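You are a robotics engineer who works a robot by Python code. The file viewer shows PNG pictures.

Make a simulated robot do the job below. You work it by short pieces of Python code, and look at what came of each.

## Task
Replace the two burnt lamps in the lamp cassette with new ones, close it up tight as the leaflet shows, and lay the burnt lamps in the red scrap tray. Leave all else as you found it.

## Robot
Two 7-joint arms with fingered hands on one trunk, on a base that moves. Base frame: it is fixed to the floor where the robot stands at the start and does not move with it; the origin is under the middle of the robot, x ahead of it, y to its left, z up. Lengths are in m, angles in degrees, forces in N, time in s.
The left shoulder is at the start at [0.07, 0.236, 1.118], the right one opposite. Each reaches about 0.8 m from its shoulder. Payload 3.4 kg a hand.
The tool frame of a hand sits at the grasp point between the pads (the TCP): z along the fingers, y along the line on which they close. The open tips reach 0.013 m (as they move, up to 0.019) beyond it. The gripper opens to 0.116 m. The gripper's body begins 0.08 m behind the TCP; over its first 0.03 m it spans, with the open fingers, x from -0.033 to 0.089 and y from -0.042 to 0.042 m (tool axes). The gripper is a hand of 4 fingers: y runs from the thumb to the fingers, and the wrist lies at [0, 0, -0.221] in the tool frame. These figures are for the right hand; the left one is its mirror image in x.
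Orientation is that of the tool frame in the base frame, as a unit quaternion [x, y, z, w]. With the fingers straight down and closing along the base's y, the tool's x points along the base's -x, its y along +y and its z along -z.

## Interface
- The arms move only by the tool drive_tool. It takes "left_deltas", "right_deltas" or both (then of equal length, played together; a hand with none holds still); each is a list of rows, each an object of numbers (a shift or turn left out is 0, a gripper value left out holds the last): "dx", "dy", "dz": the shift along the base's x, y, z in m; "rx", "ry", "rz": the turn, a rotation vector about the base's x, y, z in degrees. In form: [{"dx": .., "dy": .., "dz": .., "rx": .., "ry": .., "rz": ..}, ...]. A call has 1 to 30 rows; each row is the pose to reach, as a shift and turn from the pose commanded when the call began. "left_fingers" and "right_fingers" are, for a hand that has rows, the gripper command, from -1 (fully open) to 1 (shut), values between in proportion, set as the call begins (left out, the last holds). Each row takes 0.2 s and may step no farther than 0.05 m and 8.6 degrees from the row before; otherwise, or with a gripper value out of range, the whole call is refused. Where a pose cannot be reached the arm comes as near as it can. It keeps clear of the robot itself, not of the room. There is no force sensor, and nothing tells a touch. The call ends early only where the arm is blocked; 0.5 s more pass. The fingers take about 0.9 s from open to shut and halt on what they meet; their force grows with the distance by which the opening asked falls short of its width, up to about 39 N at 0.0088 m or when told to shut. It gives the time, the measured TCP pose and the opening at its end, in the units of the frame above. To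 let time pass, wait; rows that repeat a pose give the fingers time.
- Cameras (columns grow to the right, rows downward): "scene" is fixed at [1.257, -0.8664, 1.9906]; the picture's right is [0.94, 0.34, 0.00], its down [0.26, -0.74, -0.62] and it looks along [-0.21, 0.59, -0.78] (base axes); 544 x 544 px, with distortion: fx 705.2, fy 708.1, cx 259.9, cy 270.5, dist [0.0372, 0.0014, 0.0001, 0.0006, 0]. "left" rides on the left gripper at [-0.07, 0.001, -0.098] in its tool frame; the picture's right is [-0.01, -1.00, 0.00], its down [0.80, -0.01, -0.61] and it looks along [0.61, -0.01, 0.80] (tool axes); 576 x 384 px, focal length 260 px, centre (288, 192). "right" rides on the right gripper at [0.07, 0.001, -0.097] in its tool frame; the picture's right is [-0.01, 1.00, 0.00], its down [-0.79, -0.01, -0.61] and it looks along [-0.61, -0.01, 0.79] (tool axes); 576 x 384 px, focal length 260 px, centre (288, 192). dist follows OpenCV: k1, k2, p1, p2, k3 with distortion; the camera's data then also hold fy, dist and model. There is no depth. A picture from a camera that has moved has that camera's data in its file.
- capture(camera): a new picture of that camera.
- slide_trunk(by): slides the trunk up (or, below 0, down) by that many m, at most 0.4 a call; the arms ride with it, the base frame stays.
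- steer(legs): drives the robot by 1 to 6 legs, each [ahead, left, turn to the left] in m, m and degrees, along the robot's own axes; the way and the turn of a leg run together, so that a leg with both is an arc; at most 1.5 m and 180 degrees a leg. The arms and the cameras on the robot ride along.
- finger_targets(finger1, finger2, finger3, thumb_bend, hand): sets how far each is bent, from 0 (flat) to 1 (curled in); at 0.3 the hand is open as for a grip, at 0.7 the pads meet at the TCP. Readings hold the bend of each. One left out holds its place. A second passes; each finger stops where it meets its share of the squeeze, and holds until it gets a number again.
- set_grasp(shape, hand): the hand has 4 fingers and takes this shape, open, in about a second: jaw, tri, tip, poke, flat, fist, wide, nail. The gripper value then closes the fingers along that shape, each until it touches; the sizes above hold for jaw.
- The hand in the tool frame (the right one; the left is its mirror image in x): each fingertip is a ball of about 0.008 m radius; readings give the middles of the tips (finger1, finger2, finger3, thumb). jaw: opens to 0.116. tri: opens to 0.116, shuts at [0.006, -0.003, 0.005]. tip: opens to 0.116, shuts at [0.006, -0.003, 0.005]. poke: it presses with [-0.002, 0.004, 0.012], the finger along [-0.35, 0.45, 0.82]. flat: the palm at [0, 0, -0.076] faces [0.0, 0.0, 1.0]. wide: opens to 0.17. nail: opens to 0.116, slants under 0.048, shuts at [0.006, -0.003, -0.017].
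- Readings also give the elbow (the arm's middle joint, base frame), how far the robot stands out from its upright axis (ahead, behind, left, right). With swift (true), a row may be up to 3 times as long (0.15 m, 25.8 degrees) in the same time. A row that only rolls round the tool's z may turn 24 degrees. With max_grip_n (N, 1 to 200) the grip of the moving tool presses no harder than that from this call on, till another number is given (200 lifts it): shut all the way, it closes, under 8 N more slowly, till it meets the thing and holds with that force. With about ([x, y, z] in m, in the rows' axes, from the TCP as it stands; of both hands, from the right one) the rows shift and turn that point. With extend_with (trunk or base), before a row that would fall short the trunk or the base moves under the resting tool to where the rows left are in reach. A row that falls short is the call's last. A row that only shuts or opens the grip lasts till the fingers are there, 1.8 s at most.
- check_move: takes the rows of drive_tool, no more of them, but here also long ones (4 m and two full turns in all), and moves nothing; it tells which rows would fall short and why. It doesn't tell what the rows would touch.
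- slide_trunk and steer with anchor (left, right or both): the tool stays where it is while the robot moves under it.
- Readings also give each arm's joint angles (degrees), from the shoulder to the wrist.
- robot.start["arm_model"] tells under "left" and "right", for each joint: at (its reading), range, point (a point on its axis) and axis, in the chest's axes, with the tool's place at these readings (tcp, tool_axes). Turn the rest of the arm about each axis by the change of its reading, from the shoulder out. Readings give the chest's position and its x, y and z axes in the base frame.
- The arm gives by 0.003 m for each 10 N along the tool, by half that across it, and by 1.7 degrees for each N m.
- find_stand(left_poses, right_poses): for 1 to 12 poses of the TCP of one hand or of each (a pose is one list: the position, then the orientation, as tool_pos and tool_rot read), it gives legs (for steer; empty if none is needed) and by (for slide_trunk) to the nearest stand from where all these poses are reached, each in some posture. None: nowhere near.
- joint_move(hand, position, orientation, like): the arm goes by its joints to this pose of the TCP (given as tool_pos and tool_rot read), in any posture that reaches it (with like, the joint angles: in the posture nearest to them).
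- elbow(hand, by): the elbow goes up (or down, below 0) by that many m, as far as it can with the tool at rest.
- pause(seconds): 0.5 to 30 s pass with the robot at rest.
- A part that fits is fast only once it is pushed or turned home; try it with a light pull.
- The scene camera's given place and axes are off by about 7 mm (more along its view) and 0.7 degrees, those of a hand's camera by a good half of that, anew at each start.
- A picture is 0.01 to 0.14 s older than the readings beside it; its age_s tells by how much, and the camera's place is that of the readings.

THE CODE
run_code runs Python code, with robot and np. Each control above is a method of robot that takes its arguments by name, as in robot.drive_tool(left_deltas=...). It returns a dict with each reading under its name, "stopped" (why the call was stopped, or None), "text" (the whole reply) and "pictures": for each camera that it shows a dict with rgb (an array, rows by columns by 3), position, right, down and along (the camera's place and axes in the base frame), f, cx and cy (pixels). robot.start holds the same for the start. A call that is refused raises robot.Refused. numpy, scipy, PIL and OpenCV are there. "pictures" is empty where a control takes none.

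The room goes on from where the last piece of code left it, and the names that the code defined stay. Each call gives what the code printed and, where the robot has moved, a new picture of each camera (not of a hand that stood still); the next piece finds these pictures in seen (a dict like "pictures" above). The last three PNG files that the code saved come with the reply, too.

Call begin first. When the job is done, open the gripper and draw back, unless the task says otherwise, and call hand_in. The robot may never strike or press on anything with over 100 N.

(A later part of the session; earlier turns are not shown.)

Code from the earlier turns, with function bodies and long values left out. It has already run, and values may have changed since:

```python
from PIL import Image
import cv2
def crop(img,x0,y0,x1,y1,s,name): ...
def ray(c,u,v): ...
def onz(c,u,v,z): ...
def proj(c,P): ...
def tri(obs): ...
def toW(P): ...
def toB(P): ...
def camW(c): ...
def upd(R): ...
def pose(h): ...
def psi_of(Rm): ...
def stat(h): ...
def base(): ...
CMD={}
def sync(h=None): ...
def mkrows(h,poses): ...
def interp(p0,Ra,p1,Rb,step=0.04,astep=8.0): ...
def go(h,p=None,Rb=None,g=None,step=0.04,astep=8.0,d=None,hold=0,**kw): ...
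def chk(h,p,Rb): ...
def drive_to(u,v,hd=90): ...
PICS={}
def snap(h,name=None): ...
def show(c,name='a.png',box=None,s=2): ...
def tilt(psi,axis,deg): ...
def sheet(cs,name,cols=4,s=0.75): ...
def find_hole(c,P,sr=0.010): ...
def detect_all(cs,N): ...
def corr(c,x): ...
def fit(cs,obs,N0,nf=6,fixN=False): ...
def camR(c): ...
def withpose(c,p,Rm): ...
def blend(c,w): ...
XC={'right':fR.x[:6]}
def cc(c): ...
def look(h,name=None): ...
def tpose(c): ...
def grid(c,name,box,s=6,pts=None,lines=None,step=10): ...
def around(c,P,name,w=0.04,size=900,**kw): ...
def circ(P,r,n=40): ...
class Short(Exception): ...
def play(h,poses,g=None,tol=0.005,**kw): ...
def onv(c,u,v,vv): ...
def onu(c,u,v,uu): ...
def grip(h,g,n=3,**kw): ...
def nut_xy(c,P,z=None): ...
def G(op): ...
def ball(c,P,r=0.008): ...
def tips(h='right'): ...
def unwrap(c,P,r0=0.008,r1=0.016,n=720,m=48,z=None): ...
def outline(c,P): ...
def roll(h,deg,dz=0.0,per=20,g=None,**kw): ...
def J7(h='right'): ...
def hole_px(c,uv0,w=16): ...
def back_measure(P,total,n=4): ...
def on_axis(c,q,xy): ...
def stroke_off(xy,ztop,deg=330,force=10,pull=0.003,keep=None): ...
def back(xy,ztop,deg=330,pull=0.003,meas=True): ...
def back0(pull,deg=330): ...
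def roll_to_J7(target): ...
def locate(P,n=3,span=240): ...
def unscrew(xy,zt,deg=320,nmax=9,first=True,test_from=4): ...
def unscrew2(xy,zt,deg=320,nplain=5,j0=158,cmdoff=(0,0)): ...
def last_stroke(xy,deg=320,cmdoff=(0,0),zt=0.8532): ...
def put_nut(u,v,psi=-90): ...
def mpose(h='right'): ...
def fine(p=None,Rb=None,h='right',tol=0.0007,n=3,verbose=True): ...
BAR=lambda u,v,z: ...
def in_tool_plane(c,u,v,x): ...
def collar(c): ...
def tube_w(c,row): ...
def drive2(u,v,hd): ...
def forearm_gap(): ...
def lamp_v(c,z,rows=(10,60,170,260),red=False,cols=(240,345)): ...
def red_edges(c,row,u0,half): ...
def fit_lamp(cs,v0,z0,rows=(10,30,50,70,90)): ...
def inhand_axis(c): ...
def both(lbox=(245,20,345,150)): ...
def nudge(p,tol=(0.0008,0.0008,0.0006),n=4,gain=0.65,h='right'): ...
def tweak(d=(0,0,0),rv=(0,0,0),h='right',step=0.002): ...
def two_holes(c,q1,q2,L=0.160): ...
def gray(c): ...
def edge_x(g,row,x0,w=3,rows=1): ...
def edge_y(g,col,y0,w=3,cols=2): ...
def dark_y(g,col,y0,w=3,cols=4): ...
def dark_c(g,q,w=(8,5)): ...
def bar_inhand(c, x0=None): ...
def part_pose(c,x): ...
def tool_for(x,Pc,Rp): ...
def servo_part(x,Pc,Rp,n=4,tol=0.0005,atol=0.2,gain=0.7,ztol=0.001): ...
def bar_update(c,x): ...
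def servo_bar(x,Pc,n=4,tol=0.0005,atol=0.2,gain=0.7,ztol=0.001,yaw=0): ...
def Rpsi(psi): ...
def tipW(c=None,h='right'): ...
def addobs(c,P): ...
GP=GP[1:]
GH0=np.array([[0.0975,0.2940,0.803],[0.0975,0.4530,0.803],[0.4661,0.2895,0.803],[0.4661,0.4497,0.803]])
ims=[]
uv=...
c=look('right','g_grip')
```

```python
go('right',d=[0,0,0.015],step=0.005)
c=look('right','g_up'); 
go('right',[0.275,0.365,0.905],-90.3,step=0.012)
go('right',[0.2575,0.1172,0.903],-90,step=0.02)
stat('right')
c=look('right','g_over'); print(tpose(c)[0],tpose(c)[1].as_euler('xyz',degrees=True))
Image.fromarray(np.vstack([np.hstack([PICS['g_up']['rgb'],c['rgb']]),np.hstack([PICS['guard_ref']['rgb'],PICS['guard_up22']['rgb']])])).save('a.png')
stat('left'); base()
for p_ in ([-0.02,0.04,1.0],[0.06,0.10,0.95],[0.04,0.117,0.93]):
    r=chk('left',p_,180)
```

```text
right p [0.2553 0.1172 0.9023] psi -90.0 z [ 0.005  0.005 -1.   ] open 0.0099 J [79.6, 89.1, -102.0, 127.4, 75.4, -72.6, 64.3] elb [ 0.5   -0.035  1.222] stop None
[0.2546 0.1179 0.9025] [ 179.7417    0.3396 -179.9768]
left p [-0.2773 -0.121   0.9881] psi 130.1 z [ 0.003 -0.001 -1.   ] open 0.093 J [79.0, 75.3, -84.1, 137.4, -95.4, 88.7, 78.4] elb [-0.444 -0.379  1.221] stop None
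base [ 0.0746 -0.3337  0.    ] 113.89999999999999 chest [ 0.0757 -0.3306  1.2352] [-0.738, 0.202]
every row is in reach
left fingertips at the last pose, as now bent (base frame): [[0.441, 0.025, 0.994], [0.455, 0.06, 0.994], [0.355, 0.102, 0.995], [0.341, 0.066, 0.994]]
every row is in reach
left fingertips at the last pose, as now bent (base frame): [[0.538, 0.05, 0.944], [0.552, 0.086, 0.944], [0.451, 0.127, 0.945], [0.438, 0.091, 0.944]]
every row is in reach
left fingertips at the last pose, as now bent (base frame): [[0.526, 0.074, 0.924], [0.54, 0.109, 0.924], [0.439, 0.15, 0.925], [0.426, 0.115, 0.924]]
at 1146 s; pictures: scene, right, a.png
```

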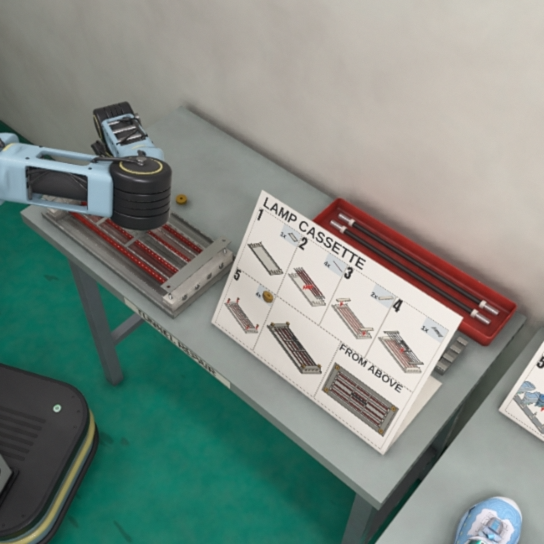

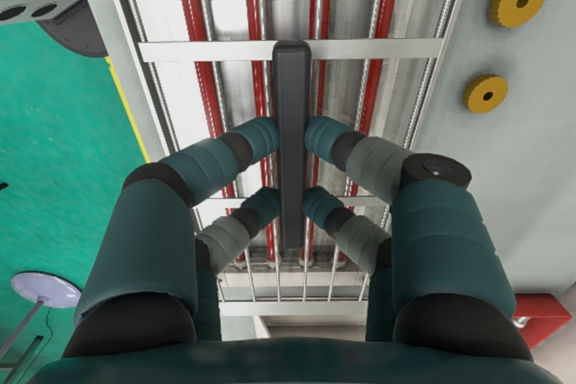

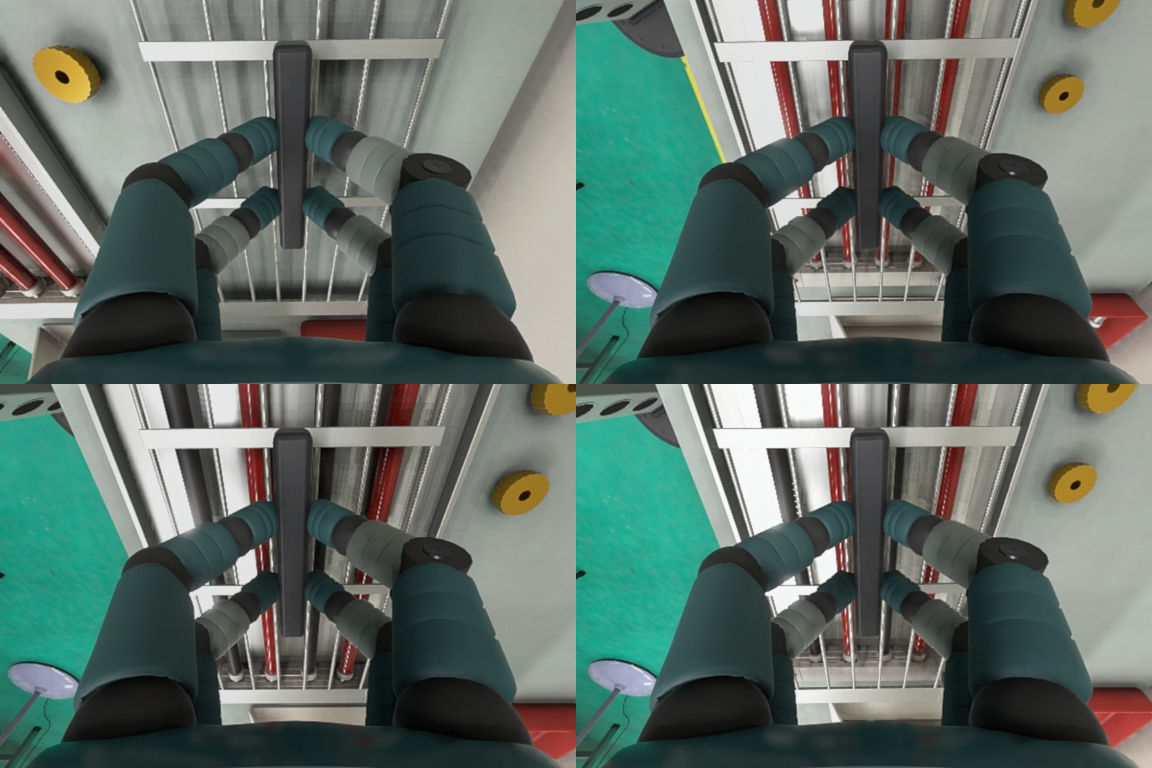

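```python
go('left',[-0.04,0.04,0.99],180,step=0.03)
go('left',[0.066,0.10,0.935],180,step=0.02)
stat('left')
cl=snap('left'); print(cl.keys())
def cl_pic():
    return snap('left')
print(XC)
```

```text
left p [0.0694 0.1015 0.9345] psi 180.0 z [-0.002  0.001 -1.   ] open 0.0929 J [78.0, -17.2, -90.2, 62.7, -101.9, 87.7, 146.3] elb [-0.168 -0.094  1.178] stop None
dict_keys(['position', 'right', 'down', 'along', 'f', 'cx', 'cy', 'age_s', 'rgb', 'hand', 'tp', 'tR'])
{'right': array([-0.0006,  0.0025,  0.0018, -0.0061, -0.0015,  0.0019])}
at 1151 s; pictures: scene, left
```

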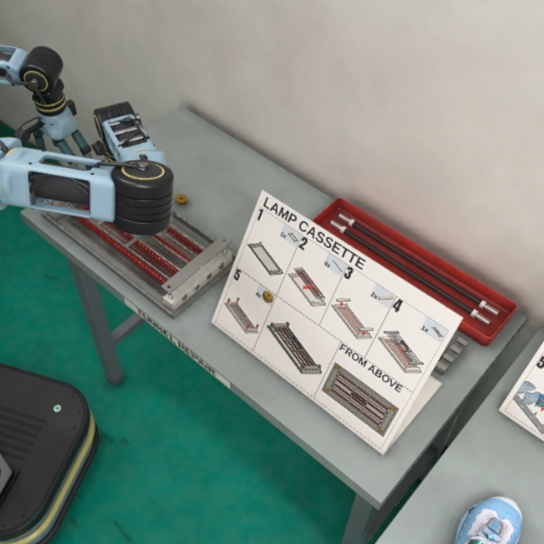

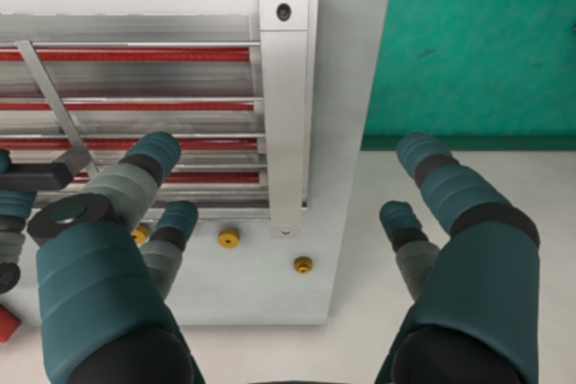

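```python
go('right',[0.2575,0.1172,0.888],-90,step=0.006)
c=nudge([0.2572,0.1170,0.8875],tol=(0.0007,0.0006,0.0008))
PICS['g_gap']=c
go('left',[0.0715,0.092,0.90],180,step=0.015)
cl=snap('left'); print(cl['position'])
STUD=np.array([[0.0723,0.0369,0.8435],[0.0723,0.1969,0.8435],[0.4416,0.0370,0.8435],[0.4421,0.1972,0.8435]])
def lview(cl,name='a.png'):
    ims=[]
    for P in STUD[:2]:
        uv=proj(cl,P+[0,0,0.005])[0]; ims.append(grid(cl,None,(int(uv[0])-30,int(uv[1])-30,int(uv[0])+30,int(uv[1])+30),s=9,pts=[P,P+[0,0,0.007]]))
    Image.fromarray(np.hstack(ims)).save(name)
lview(cl)
```

```text
nudge 4 [ 0.7  0.5 -0.3] psi -89.99
[0.0733 0.0251 0.9954]
at 1155 s; pictures: scene, right, left, a.png
```

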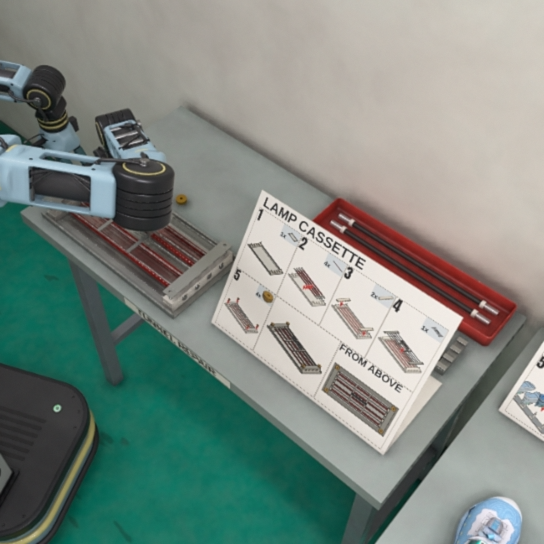

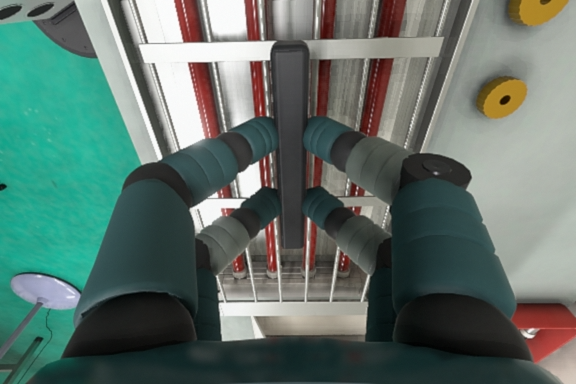

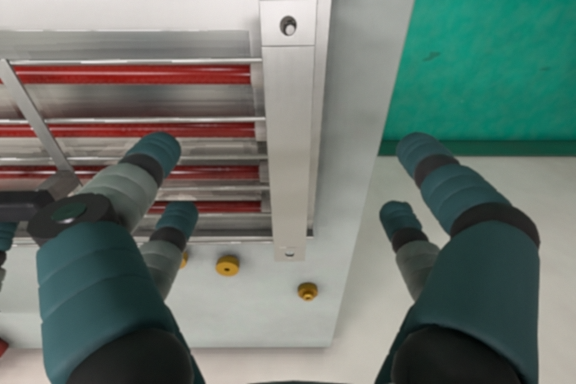

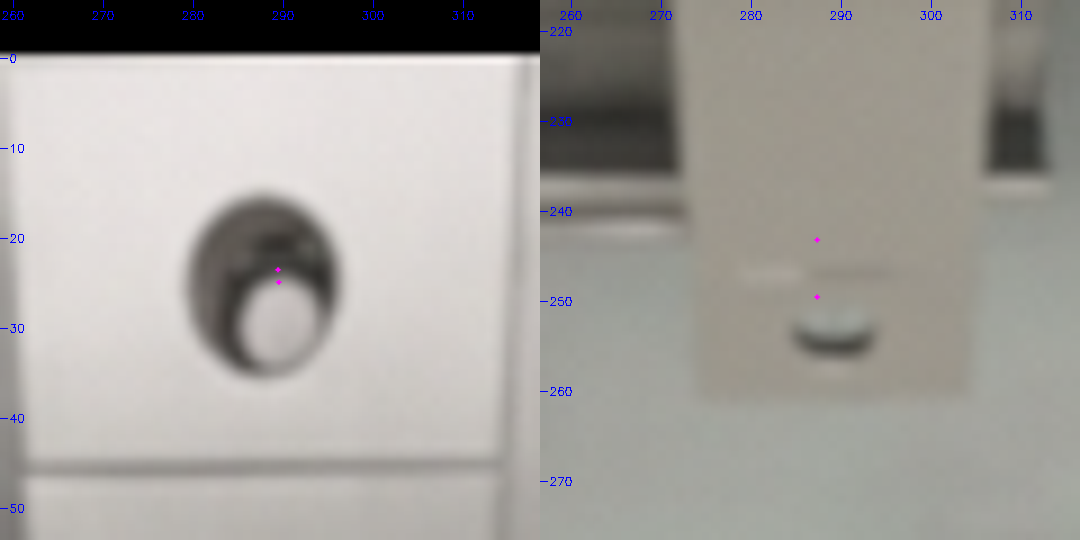

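```python
cl1=cl
r=chk('left',[0.0715,0.252,0.90],180)
go('left',[0.0715,0.252,0.90],180,step=0.03)
cl=snap('left'); print(cl['position']); stat('left')
uv=proj(cl,STUD[1]+[0,0,0.005])[0]
grid(cl,'a.png',(int(uv[0])-30,int(uv[1])-30,int(uv[0])+30,int(uv[1])+30),s=9,pts=[STUD[1],STUD[1]+[0,0,0.007]])
c=look('right')
Image.fromarray(np.vstack([grid(k,None,(200,235,385,330),s=6) for k in (c,PICS['guard_up22'])])).save('b.png')
```

```text
left hand would fall short: row 1 (row 1: joint 2 at its end (1 is at the shoulder); short by 0.139 m and 0.0 degrees; no clear posture reaches the last pose from here; it does with the base 0.141 m ahead and -0.141 to the left; with extend_with the robot looks for a place from which the rows are in reach)
left fingertips at the last pose, as now bent (base frame): [[0.606, 0.187, 0.894], [0.621, 0.222, 0.894], [0.52, 0.263, 0.895], [0.506, 0.228, 0.894]]
SHORT None err [ 0.002  -0.1358 -0.0023] 0.1194683599670928
time_s: 1155.5
left_tool_pos: [0.5121, 0.0976, 0.8977]
left_tool_rot: [0.831, 0.557, 0.0, -0.001]
left_opening: 0.0929
left_shape: jaw
left_bend: [0.38, 0.38, 0.38, 0.38]
left_fingertips: [[-0.019, 0.0539, 0.0053], [0.0188, 0.0537, 0.0055], [0.0182, -0.0554, 0.0042], [-0.019, -0.0539, 0.0052]]
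left_joint angles: [74.1, -22.3, -93.2, 51.3, -103.4, 83.0, 141.0]
left_elbow: [0.2307, -0.0213, 1.167]
left hand out of reach, approached as far as the arm can: row 1 (row 1: joint 2 at its end (1 is at t
left p [0.0735 0.1162 0.8977] psi 180.0 z [-0.002  0.001 -1.   ] open 0.0929 J [74.1, -22.3, -93.2, 51.3, -103.4, 83.0, 141.0] elb [-0.142 -0.101  1.167] stop None
Traceback (most recent call last):
  File "code138", line 4, in <module>
    go('left',[0.0715,0.252,0.90],180,step=0.03)
    ~~^^^^^^^^^^^^^^^^^^^^^^^^^^^^^^^^^^^^^^^^^^
  File "code6", line 55, in go
    return play(h,ps,g,**kw)
  File "code15", line 12, in play
    print('SHORT',R['stopped'],'err',p-CMD[h][0],ea); print(R['text'][:500]); stat(h); sync(h); raise Short()
                                                                                                ^^^^^^^^^^^^^
Short
at 1156 s; pictures: scene, left
```

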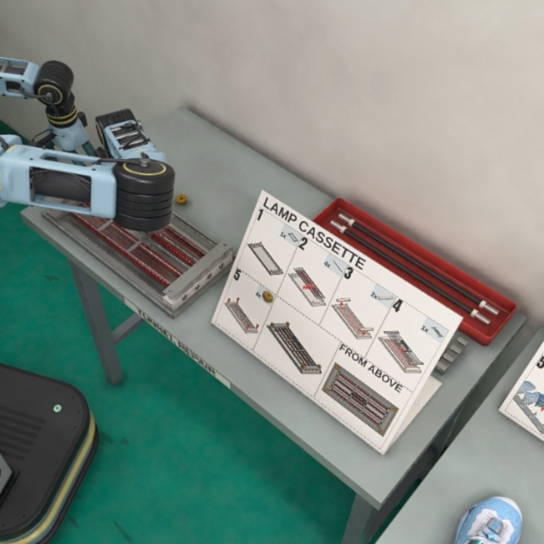

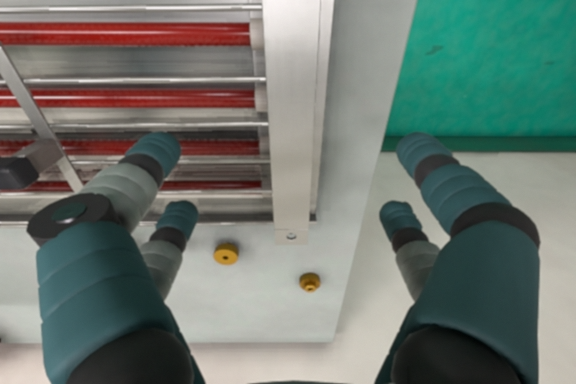

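```python
go('left',[0.0715,0.092,0.90],180,step=0.015)
c=look('right')
def rect_top(c,z,box,res=0.0004):
    u0,u1,v0,v1=box
    U,V=np.meshgrid(np.arange(u0,u1,res),np.arange(v0,v1,res),indexing='ij')
    P=np.stack([U.ravel(),V.ravel(),np.full(U.size,z)],1); q=proj(c,P).astype(np.float32)
    return cv2.remap(c['rgb'],q[:,0].reshape(U.shape),q[:,1].reshape(U.shape),cv2.INTER_CUBIC)
Image.fromarray(np.vstack([grid(k,None,(200,235,385,330),s=6) for k in (c,PICS['guard_up22'])])).save('b.png')
Image.fromarray(np.vstack([grid(k,None,(90,0,490,100),s=3,step=20) for k in (c,PICS['guard_up22'],PICS['guard_ref'])])).save('a.png')
print(tpose(c)[0],tips())
```

```text
[0.2569 0.1166 0.888 ] [[18.6, 12.0, 4.3], [-19.3, 13.0, 4.2], [-18.8, -11.1, 4.2], [19.2, -10.6, 4.8]]
at 1157 s; pictures: scene, left, b.png, a.png
```

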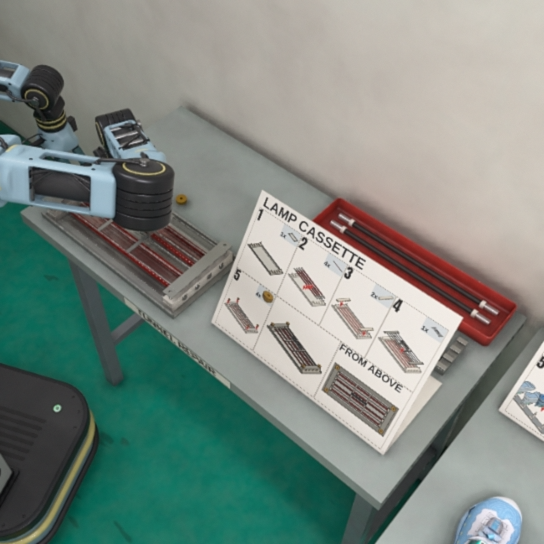

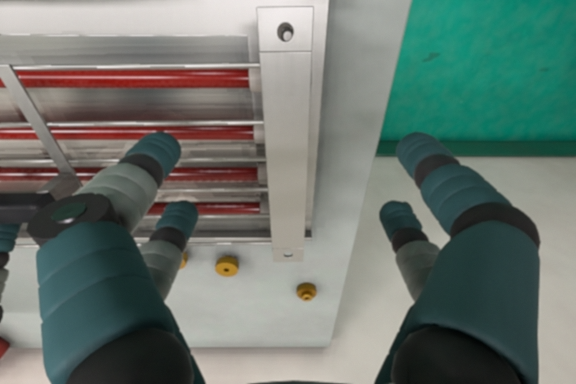

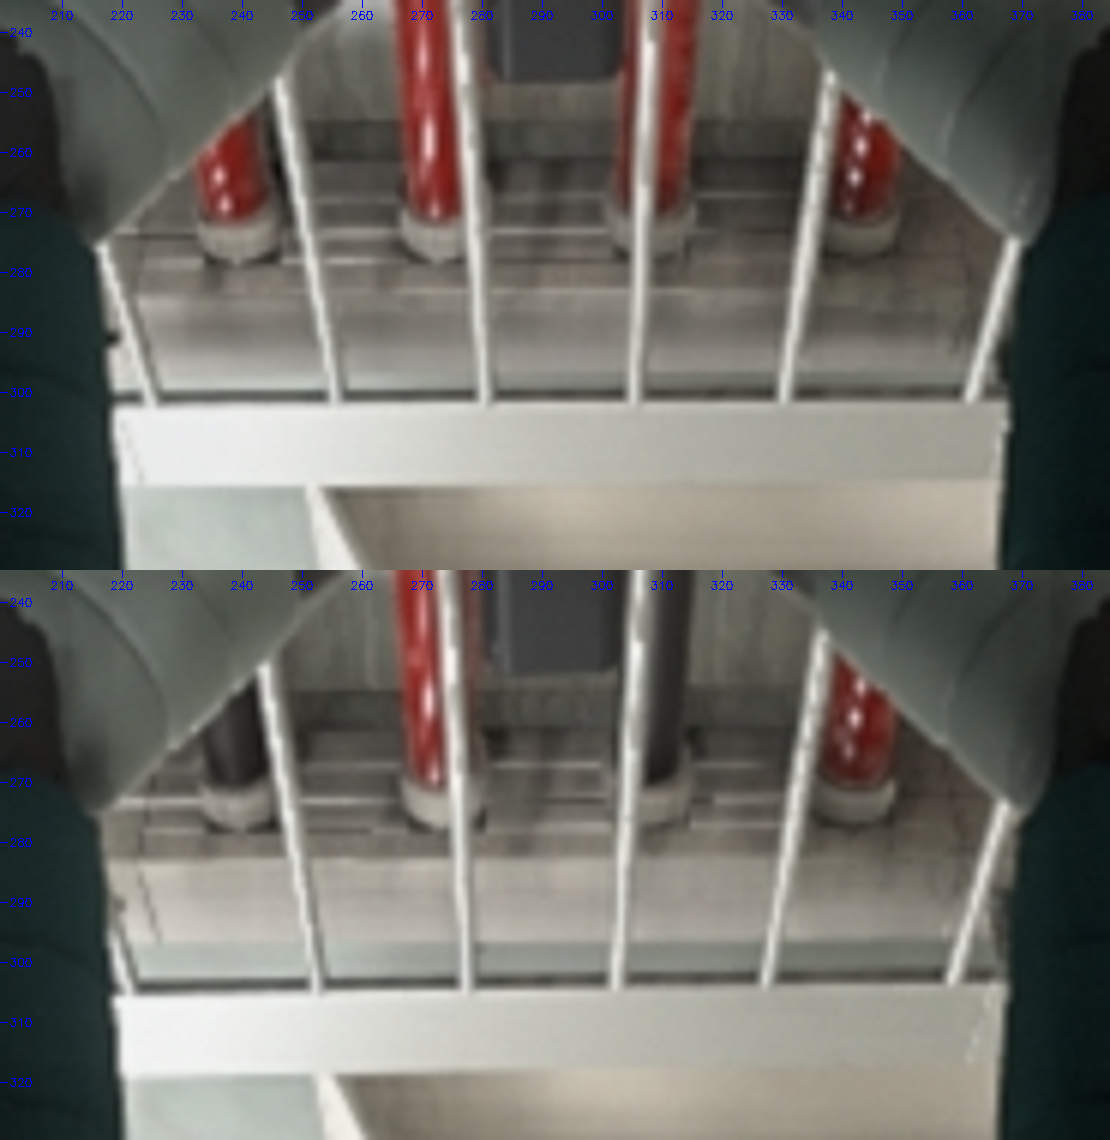

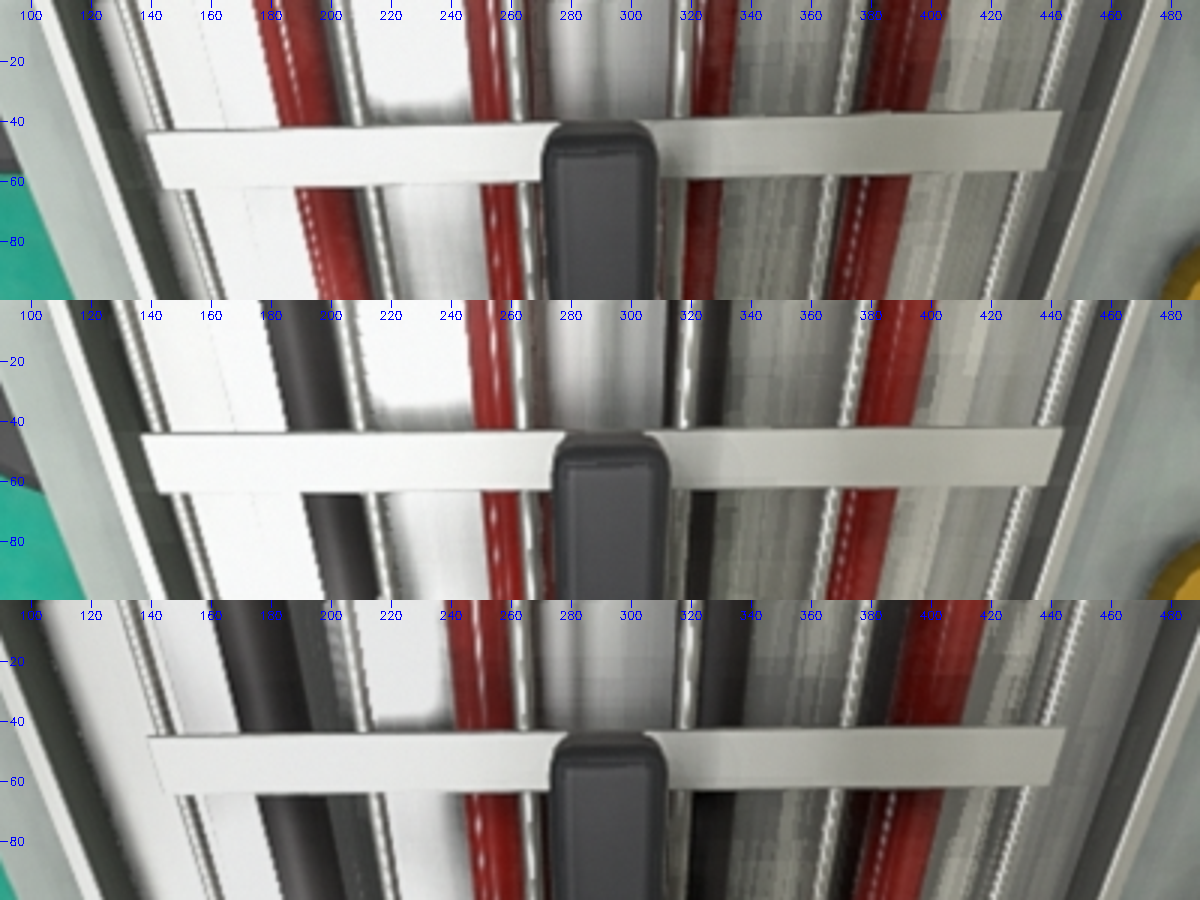

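```python
def wires_far(c,row=296):
    g=c['rgb'].astype(float).mean(2); pr=g[row-2:row+3].mean(0); out=[]
    for x0 in (254,280,305,331):
        seg=pr[x0-6:x0+7]; bg=np.median(np.r_[seg[:2],seg[-2:]]); w=np.clip(seg-bg,0,None); w[w<0.3*w.max()]=0; out.append((np.arange(x0-6,x0+7)*w).sum()/w.sum())
    return np.array(out)
for k in ['g_grip','g_up','g_over','g_gap','guard_ref','guard_up6','guard_up22']:
    print(k,wires_far(PICS[k],290).round(1),wires_far(PICS[k],290).mean().round(2))
tweak([0,0,0],[0,0,-0.67])
c=look('right'); print('now',wires_far(c,290).round(1),wires_far(c,290).mean(),tpose(c)[0],psi_of(tpose(c)[1]))
cl=snap('left'); lview(cl)
Image.fromarray(np.vstack([grid(k,None,(200,235,385,330),s=6) for k in (c,PICS['guard_ref'])])).save('b.png')
```

```text
g_grip [251.  281.2 306.8 329. ] 292.02
g_up [251.6 277.5 303.5 329.3] 290.48
g_over [252.  278.  304.3 330. ] 291.06
g_gap [253.5 279.4 305.3 331.8] 292.49
guard_ref [251.  277.5 303.8 330.9] 290.78
guard_up6 [250.8 276.7 303.8 330.1] 290.35
guard_up22 [249.7 276.5 303.  329.4] 289.64
now [253.8 279.7 305.6 331.9] 292.7391821816903 [0.2569 0.1179 0.8875] -90.48264580106874
at 1158 s; pictures: scene, a.png, b.png
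```

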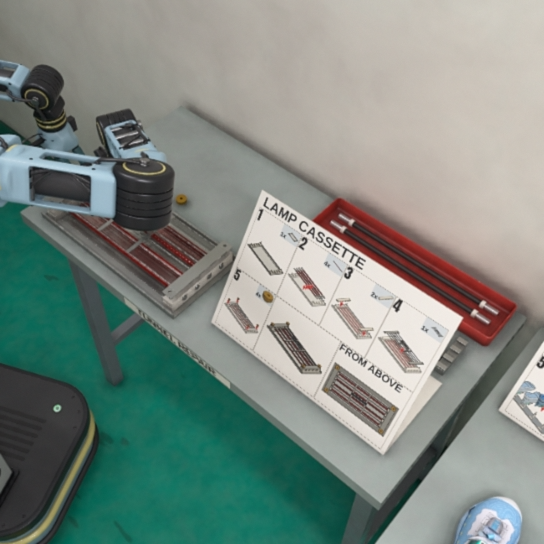

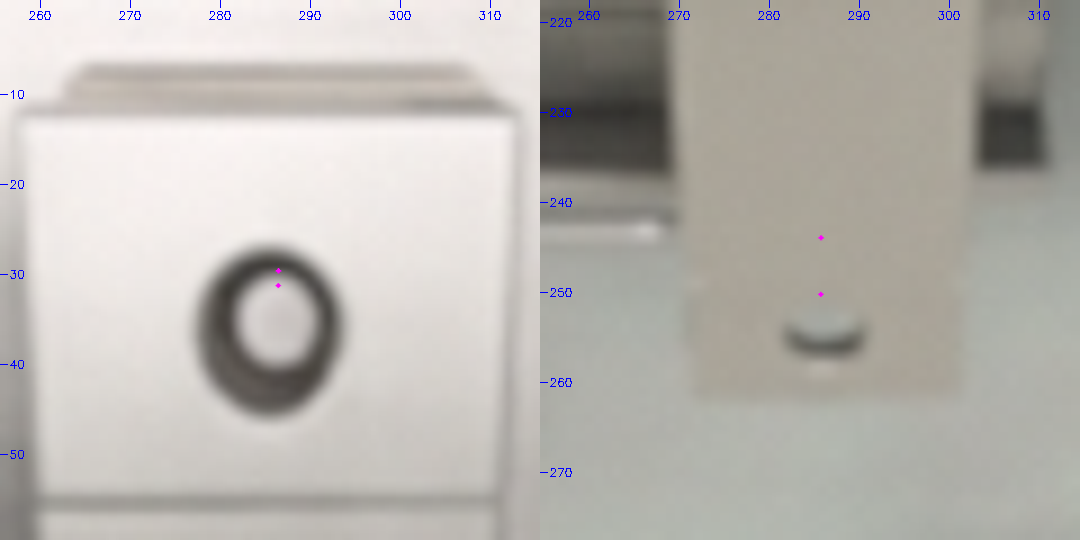

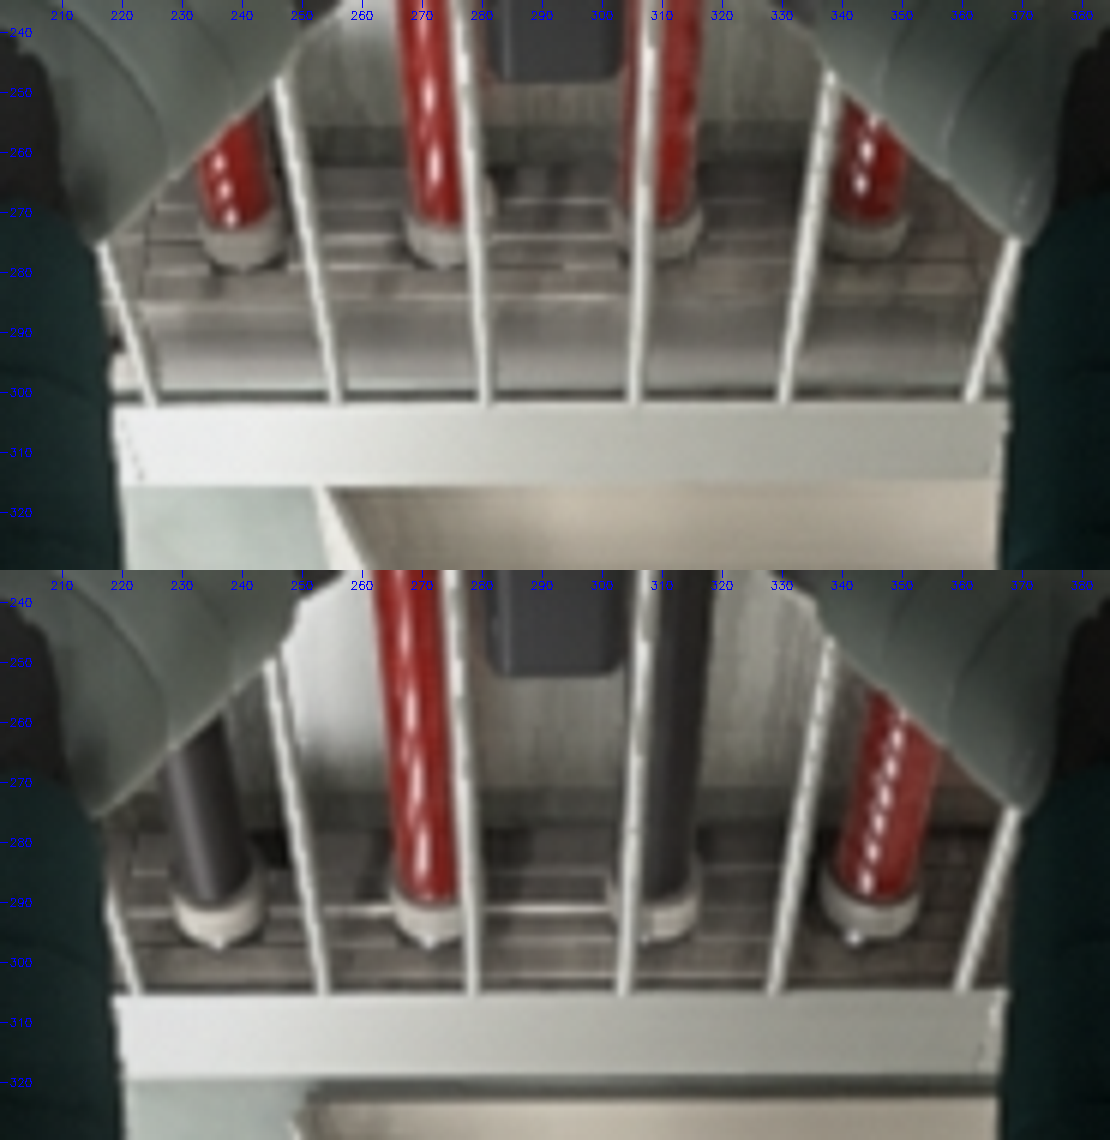

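```python
def far_edge(c):
    g=c['rgb'].astype(float).mean(2); pr=g[296:326,[266,268,270,290,292,294]].mean(1); d=np.diff(pr); i=np.argmax(d[:12]); w=np.clip(d[max(i-1,0):i+2],0,None)
    return 296.5+ (np.arange(max(i-1,0),i+2)*w).sum()/w.sum()
tweak([-0.0002,-0.0005,0],[0,0,-0.18])
c=look('right'); print(far_edge(c),tpose(c)[0])
ims=[grid(c,None,(200,255,385,330),s=6)]; L=[]
for k in range(2):
    tweak([0,0,-0.0035],step=0.002)
    c=look('right'); print(far_edge(c),wires_far(c,290).mean(),tpose(c)[0]); ims.append(grid(c,None,(200,255,385,330),s=6))
    cl=snap('left'); L.append(grid(cl,None,(255,5,315,65),s=8))
    if abs(far_edge(c)-301.7)>1.5: break
Image.fromarray(np.vstack(ims)).save('b.png'); Image.fromarray(np.hstack(L)).save('a.png')
```

```text
301.4197911722829 [0.2574 0.1167 0.8883]
301.59537037037035 292.97057854786533 [0.2572 0.1168 0.883 ]
301.5875052587295 292.9289203554031 [0.2579 0.116  0.8805]
at 1160 s; pictures: scene, right, b.png, a.png
```

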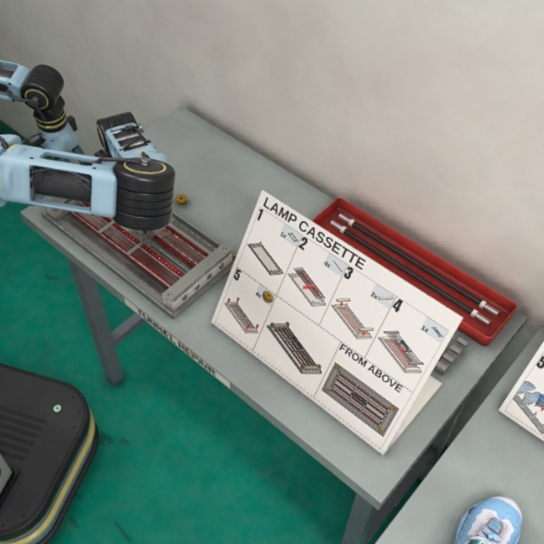

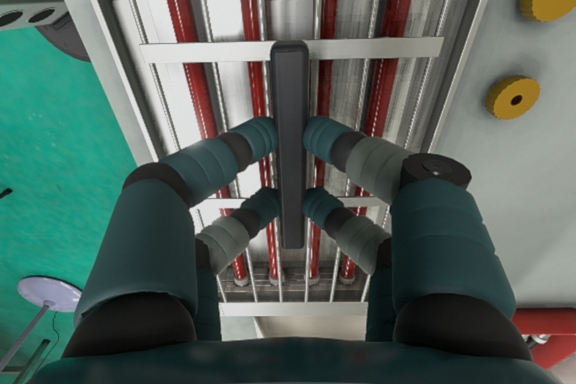

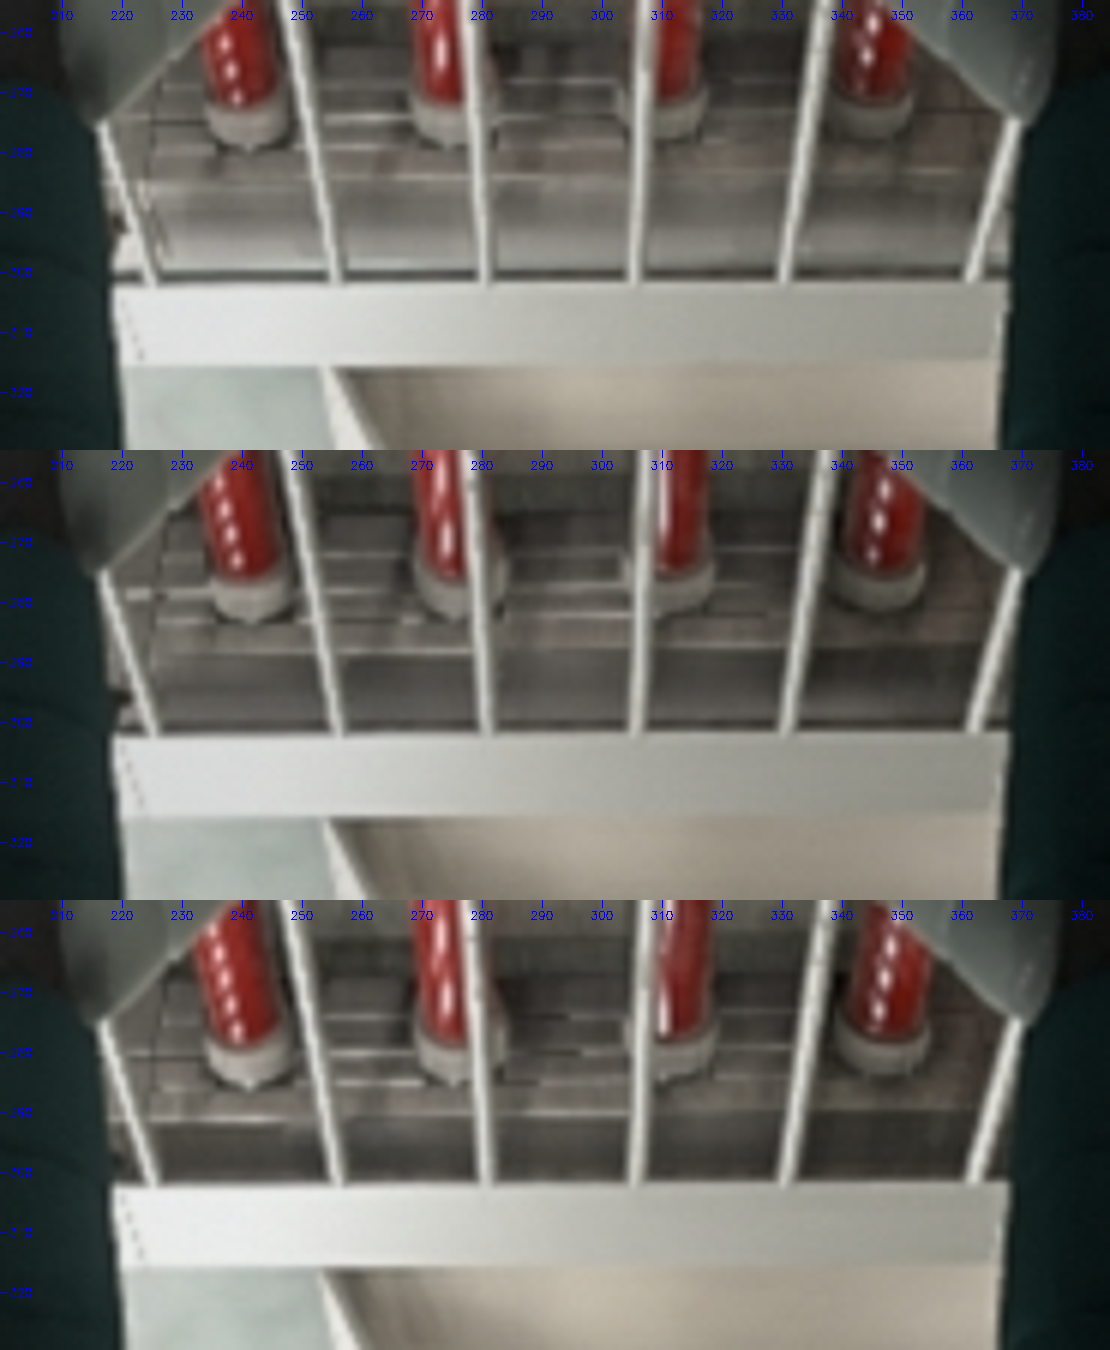

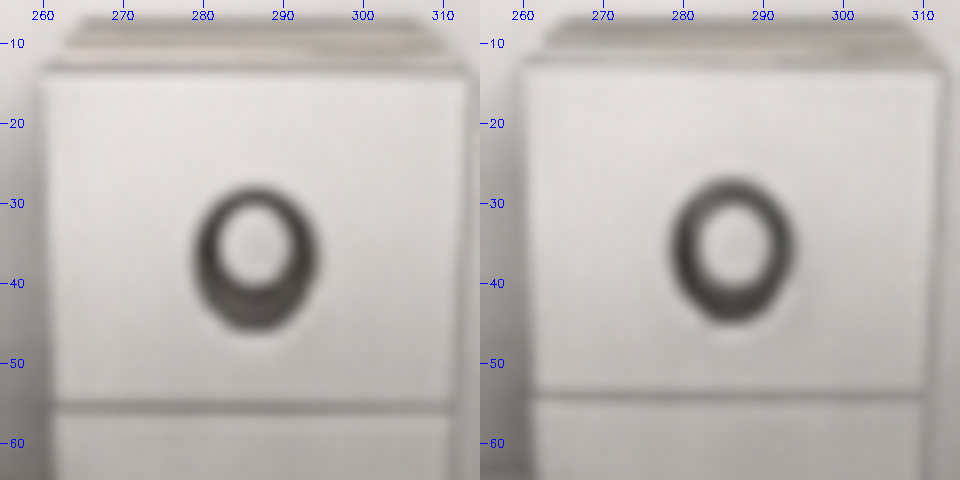

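```python
ims=[];L=[]
for dz in (-0.004,-0.0035,-0.002):
    tweak([0,0.0001,dz],[0,0,0.03],step=0.002)
    c=look('right'); print(far_edge(c),wires_far(c,290).mean(),tpose(c)[0],CMD['right'][0]); ims.append(grid(c,None,(200,265,385,330),s=6))
    cl=snap('left'); L.append(np.vstack([grid(cl,None,(255,5,315,65),s=6),grid(cl,None,(255,215,315,275),s=6)]))
    if abs(far_edge(c)-301.7)>1.5: break
Image.fromarray(np.vstack(ims)).save('b.png'); Image.fromarray(np.hstack(L)).save('a.png')
```

```text
301.64742224115895 293.2229315204101 [0.2563 0.1163 0.8778] [0.2562 0.1168 0.877 ]
301.58971088435374 292.7423451326 [0.2577 0.1155 0.8741] [0.2562 0.1169 0.8735]
301.17653019862183 292.60192429145803 [0.2563 0.1172 0.8716] [0.2562 0.117  0.8715]
at 1163 s; pictures: scene, right, b.png, a.png
```

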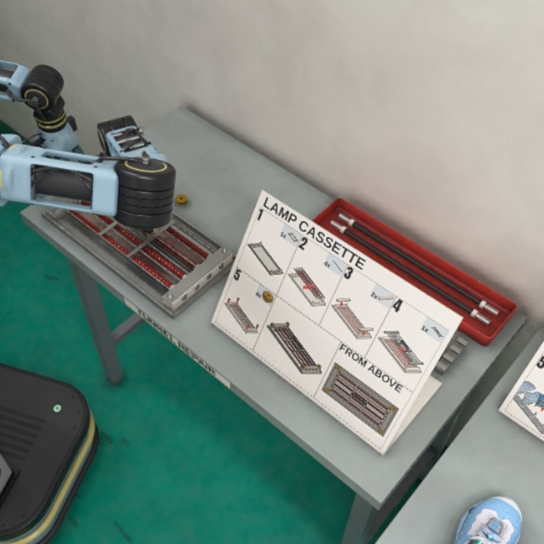

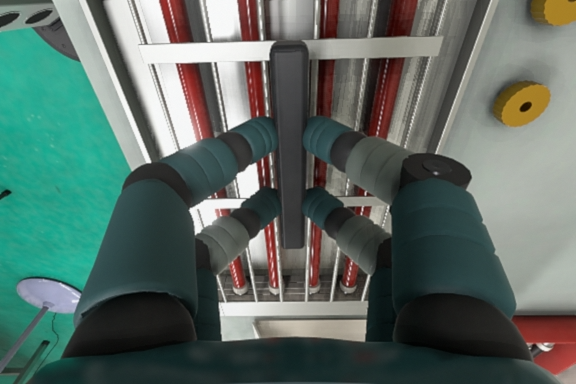

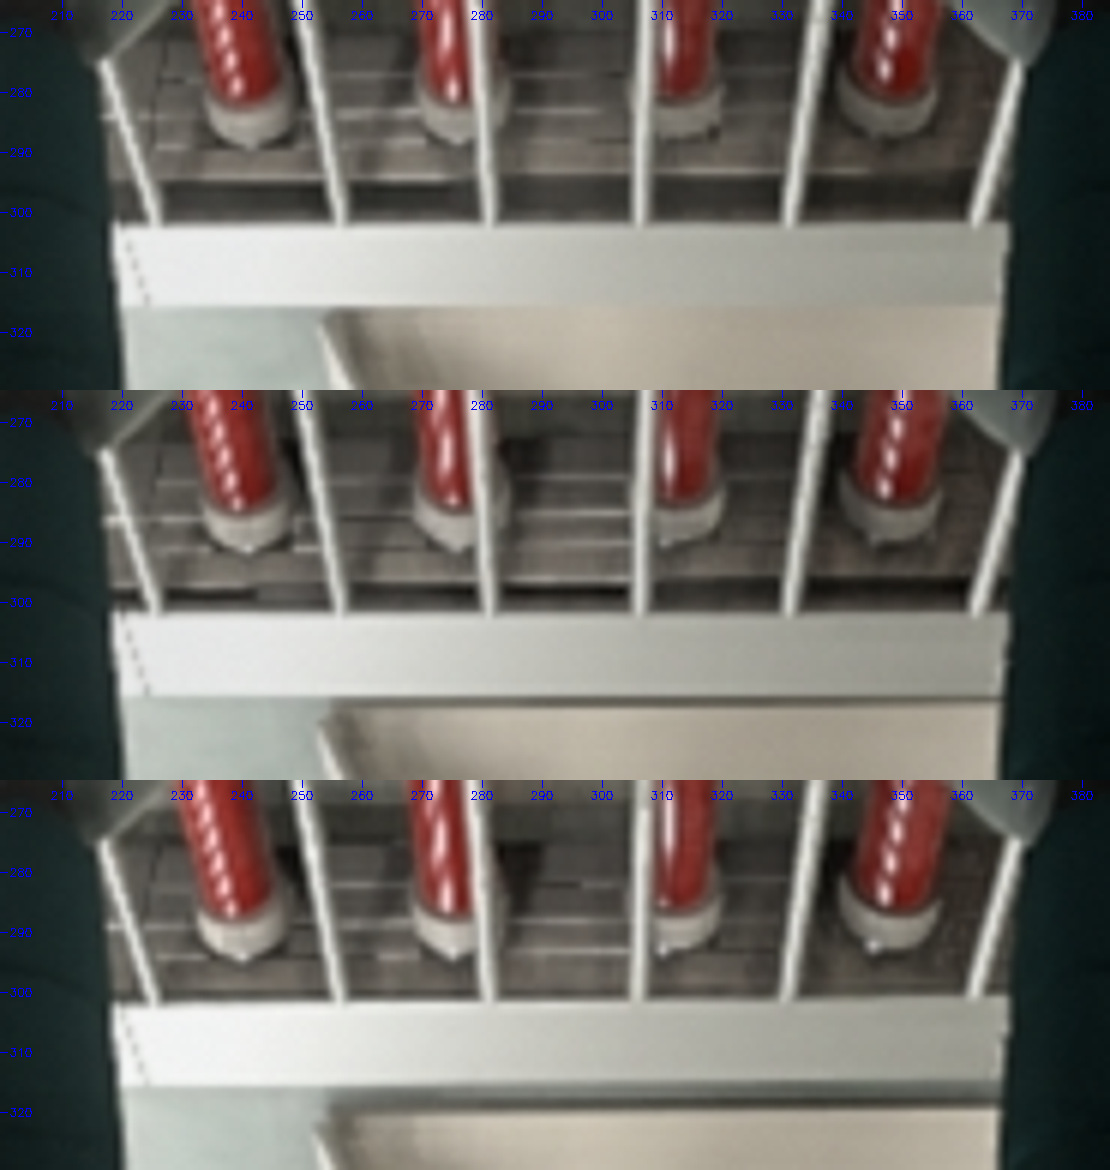

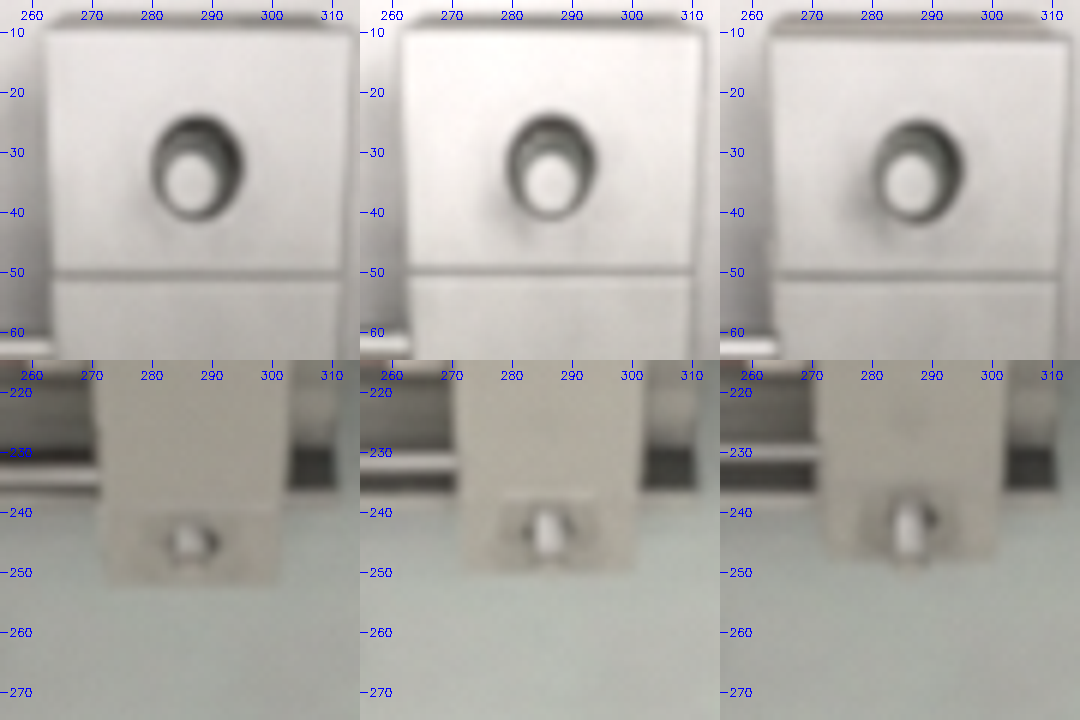

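```python
tweak([0,0,-0.0008],step=0.002)
grip('right',G(0.035),n=4)
c=look('right','g_seated'); cl=snap('left')
a=grid(c,None,(195,275,390,335),s=6,pts=STUD[2:])
b=np.hstack([grid(cl,None,(255,5,315,65),s=6),grid(cl,None,(255,215,315,275),s=6)])
Image.fromarray(a).save('a.png'); Image.fromarray(b).save('b.png')
go('right',d=[0,0,0.03],step=0.008)
go('left',d=[0,0,0.05],step=0.02); go('left',[-0.04,0.04,0.99],180,step=0.03); go('left',[-0.27,-0.12,0.99],130,step=0.04)
stat('left'); stat('right')
```

```text
left p [-0.2708 -0.1217  0.9905] psi 130.0 z [-0.003 -0.002 -1.   ] open 0.0929 J [78.7, 74.4, -82.7, 138.1, -94.8, 90.0, 79.7] elb [-0.443 -0.373  1.218] stop None
right p [0.2568 0.1163 0.9023] psi -91.0 z [ 0.004 -0.001 -1.   ] open 0.0354 J [78.6, 89.6, -100.5, 127.6, 76.0, -73.0, 64.9] elb [ 0.503 -0.039  1.223] stop None
at 1172 s; pictures: scene, right, left, a.png, b.png
```

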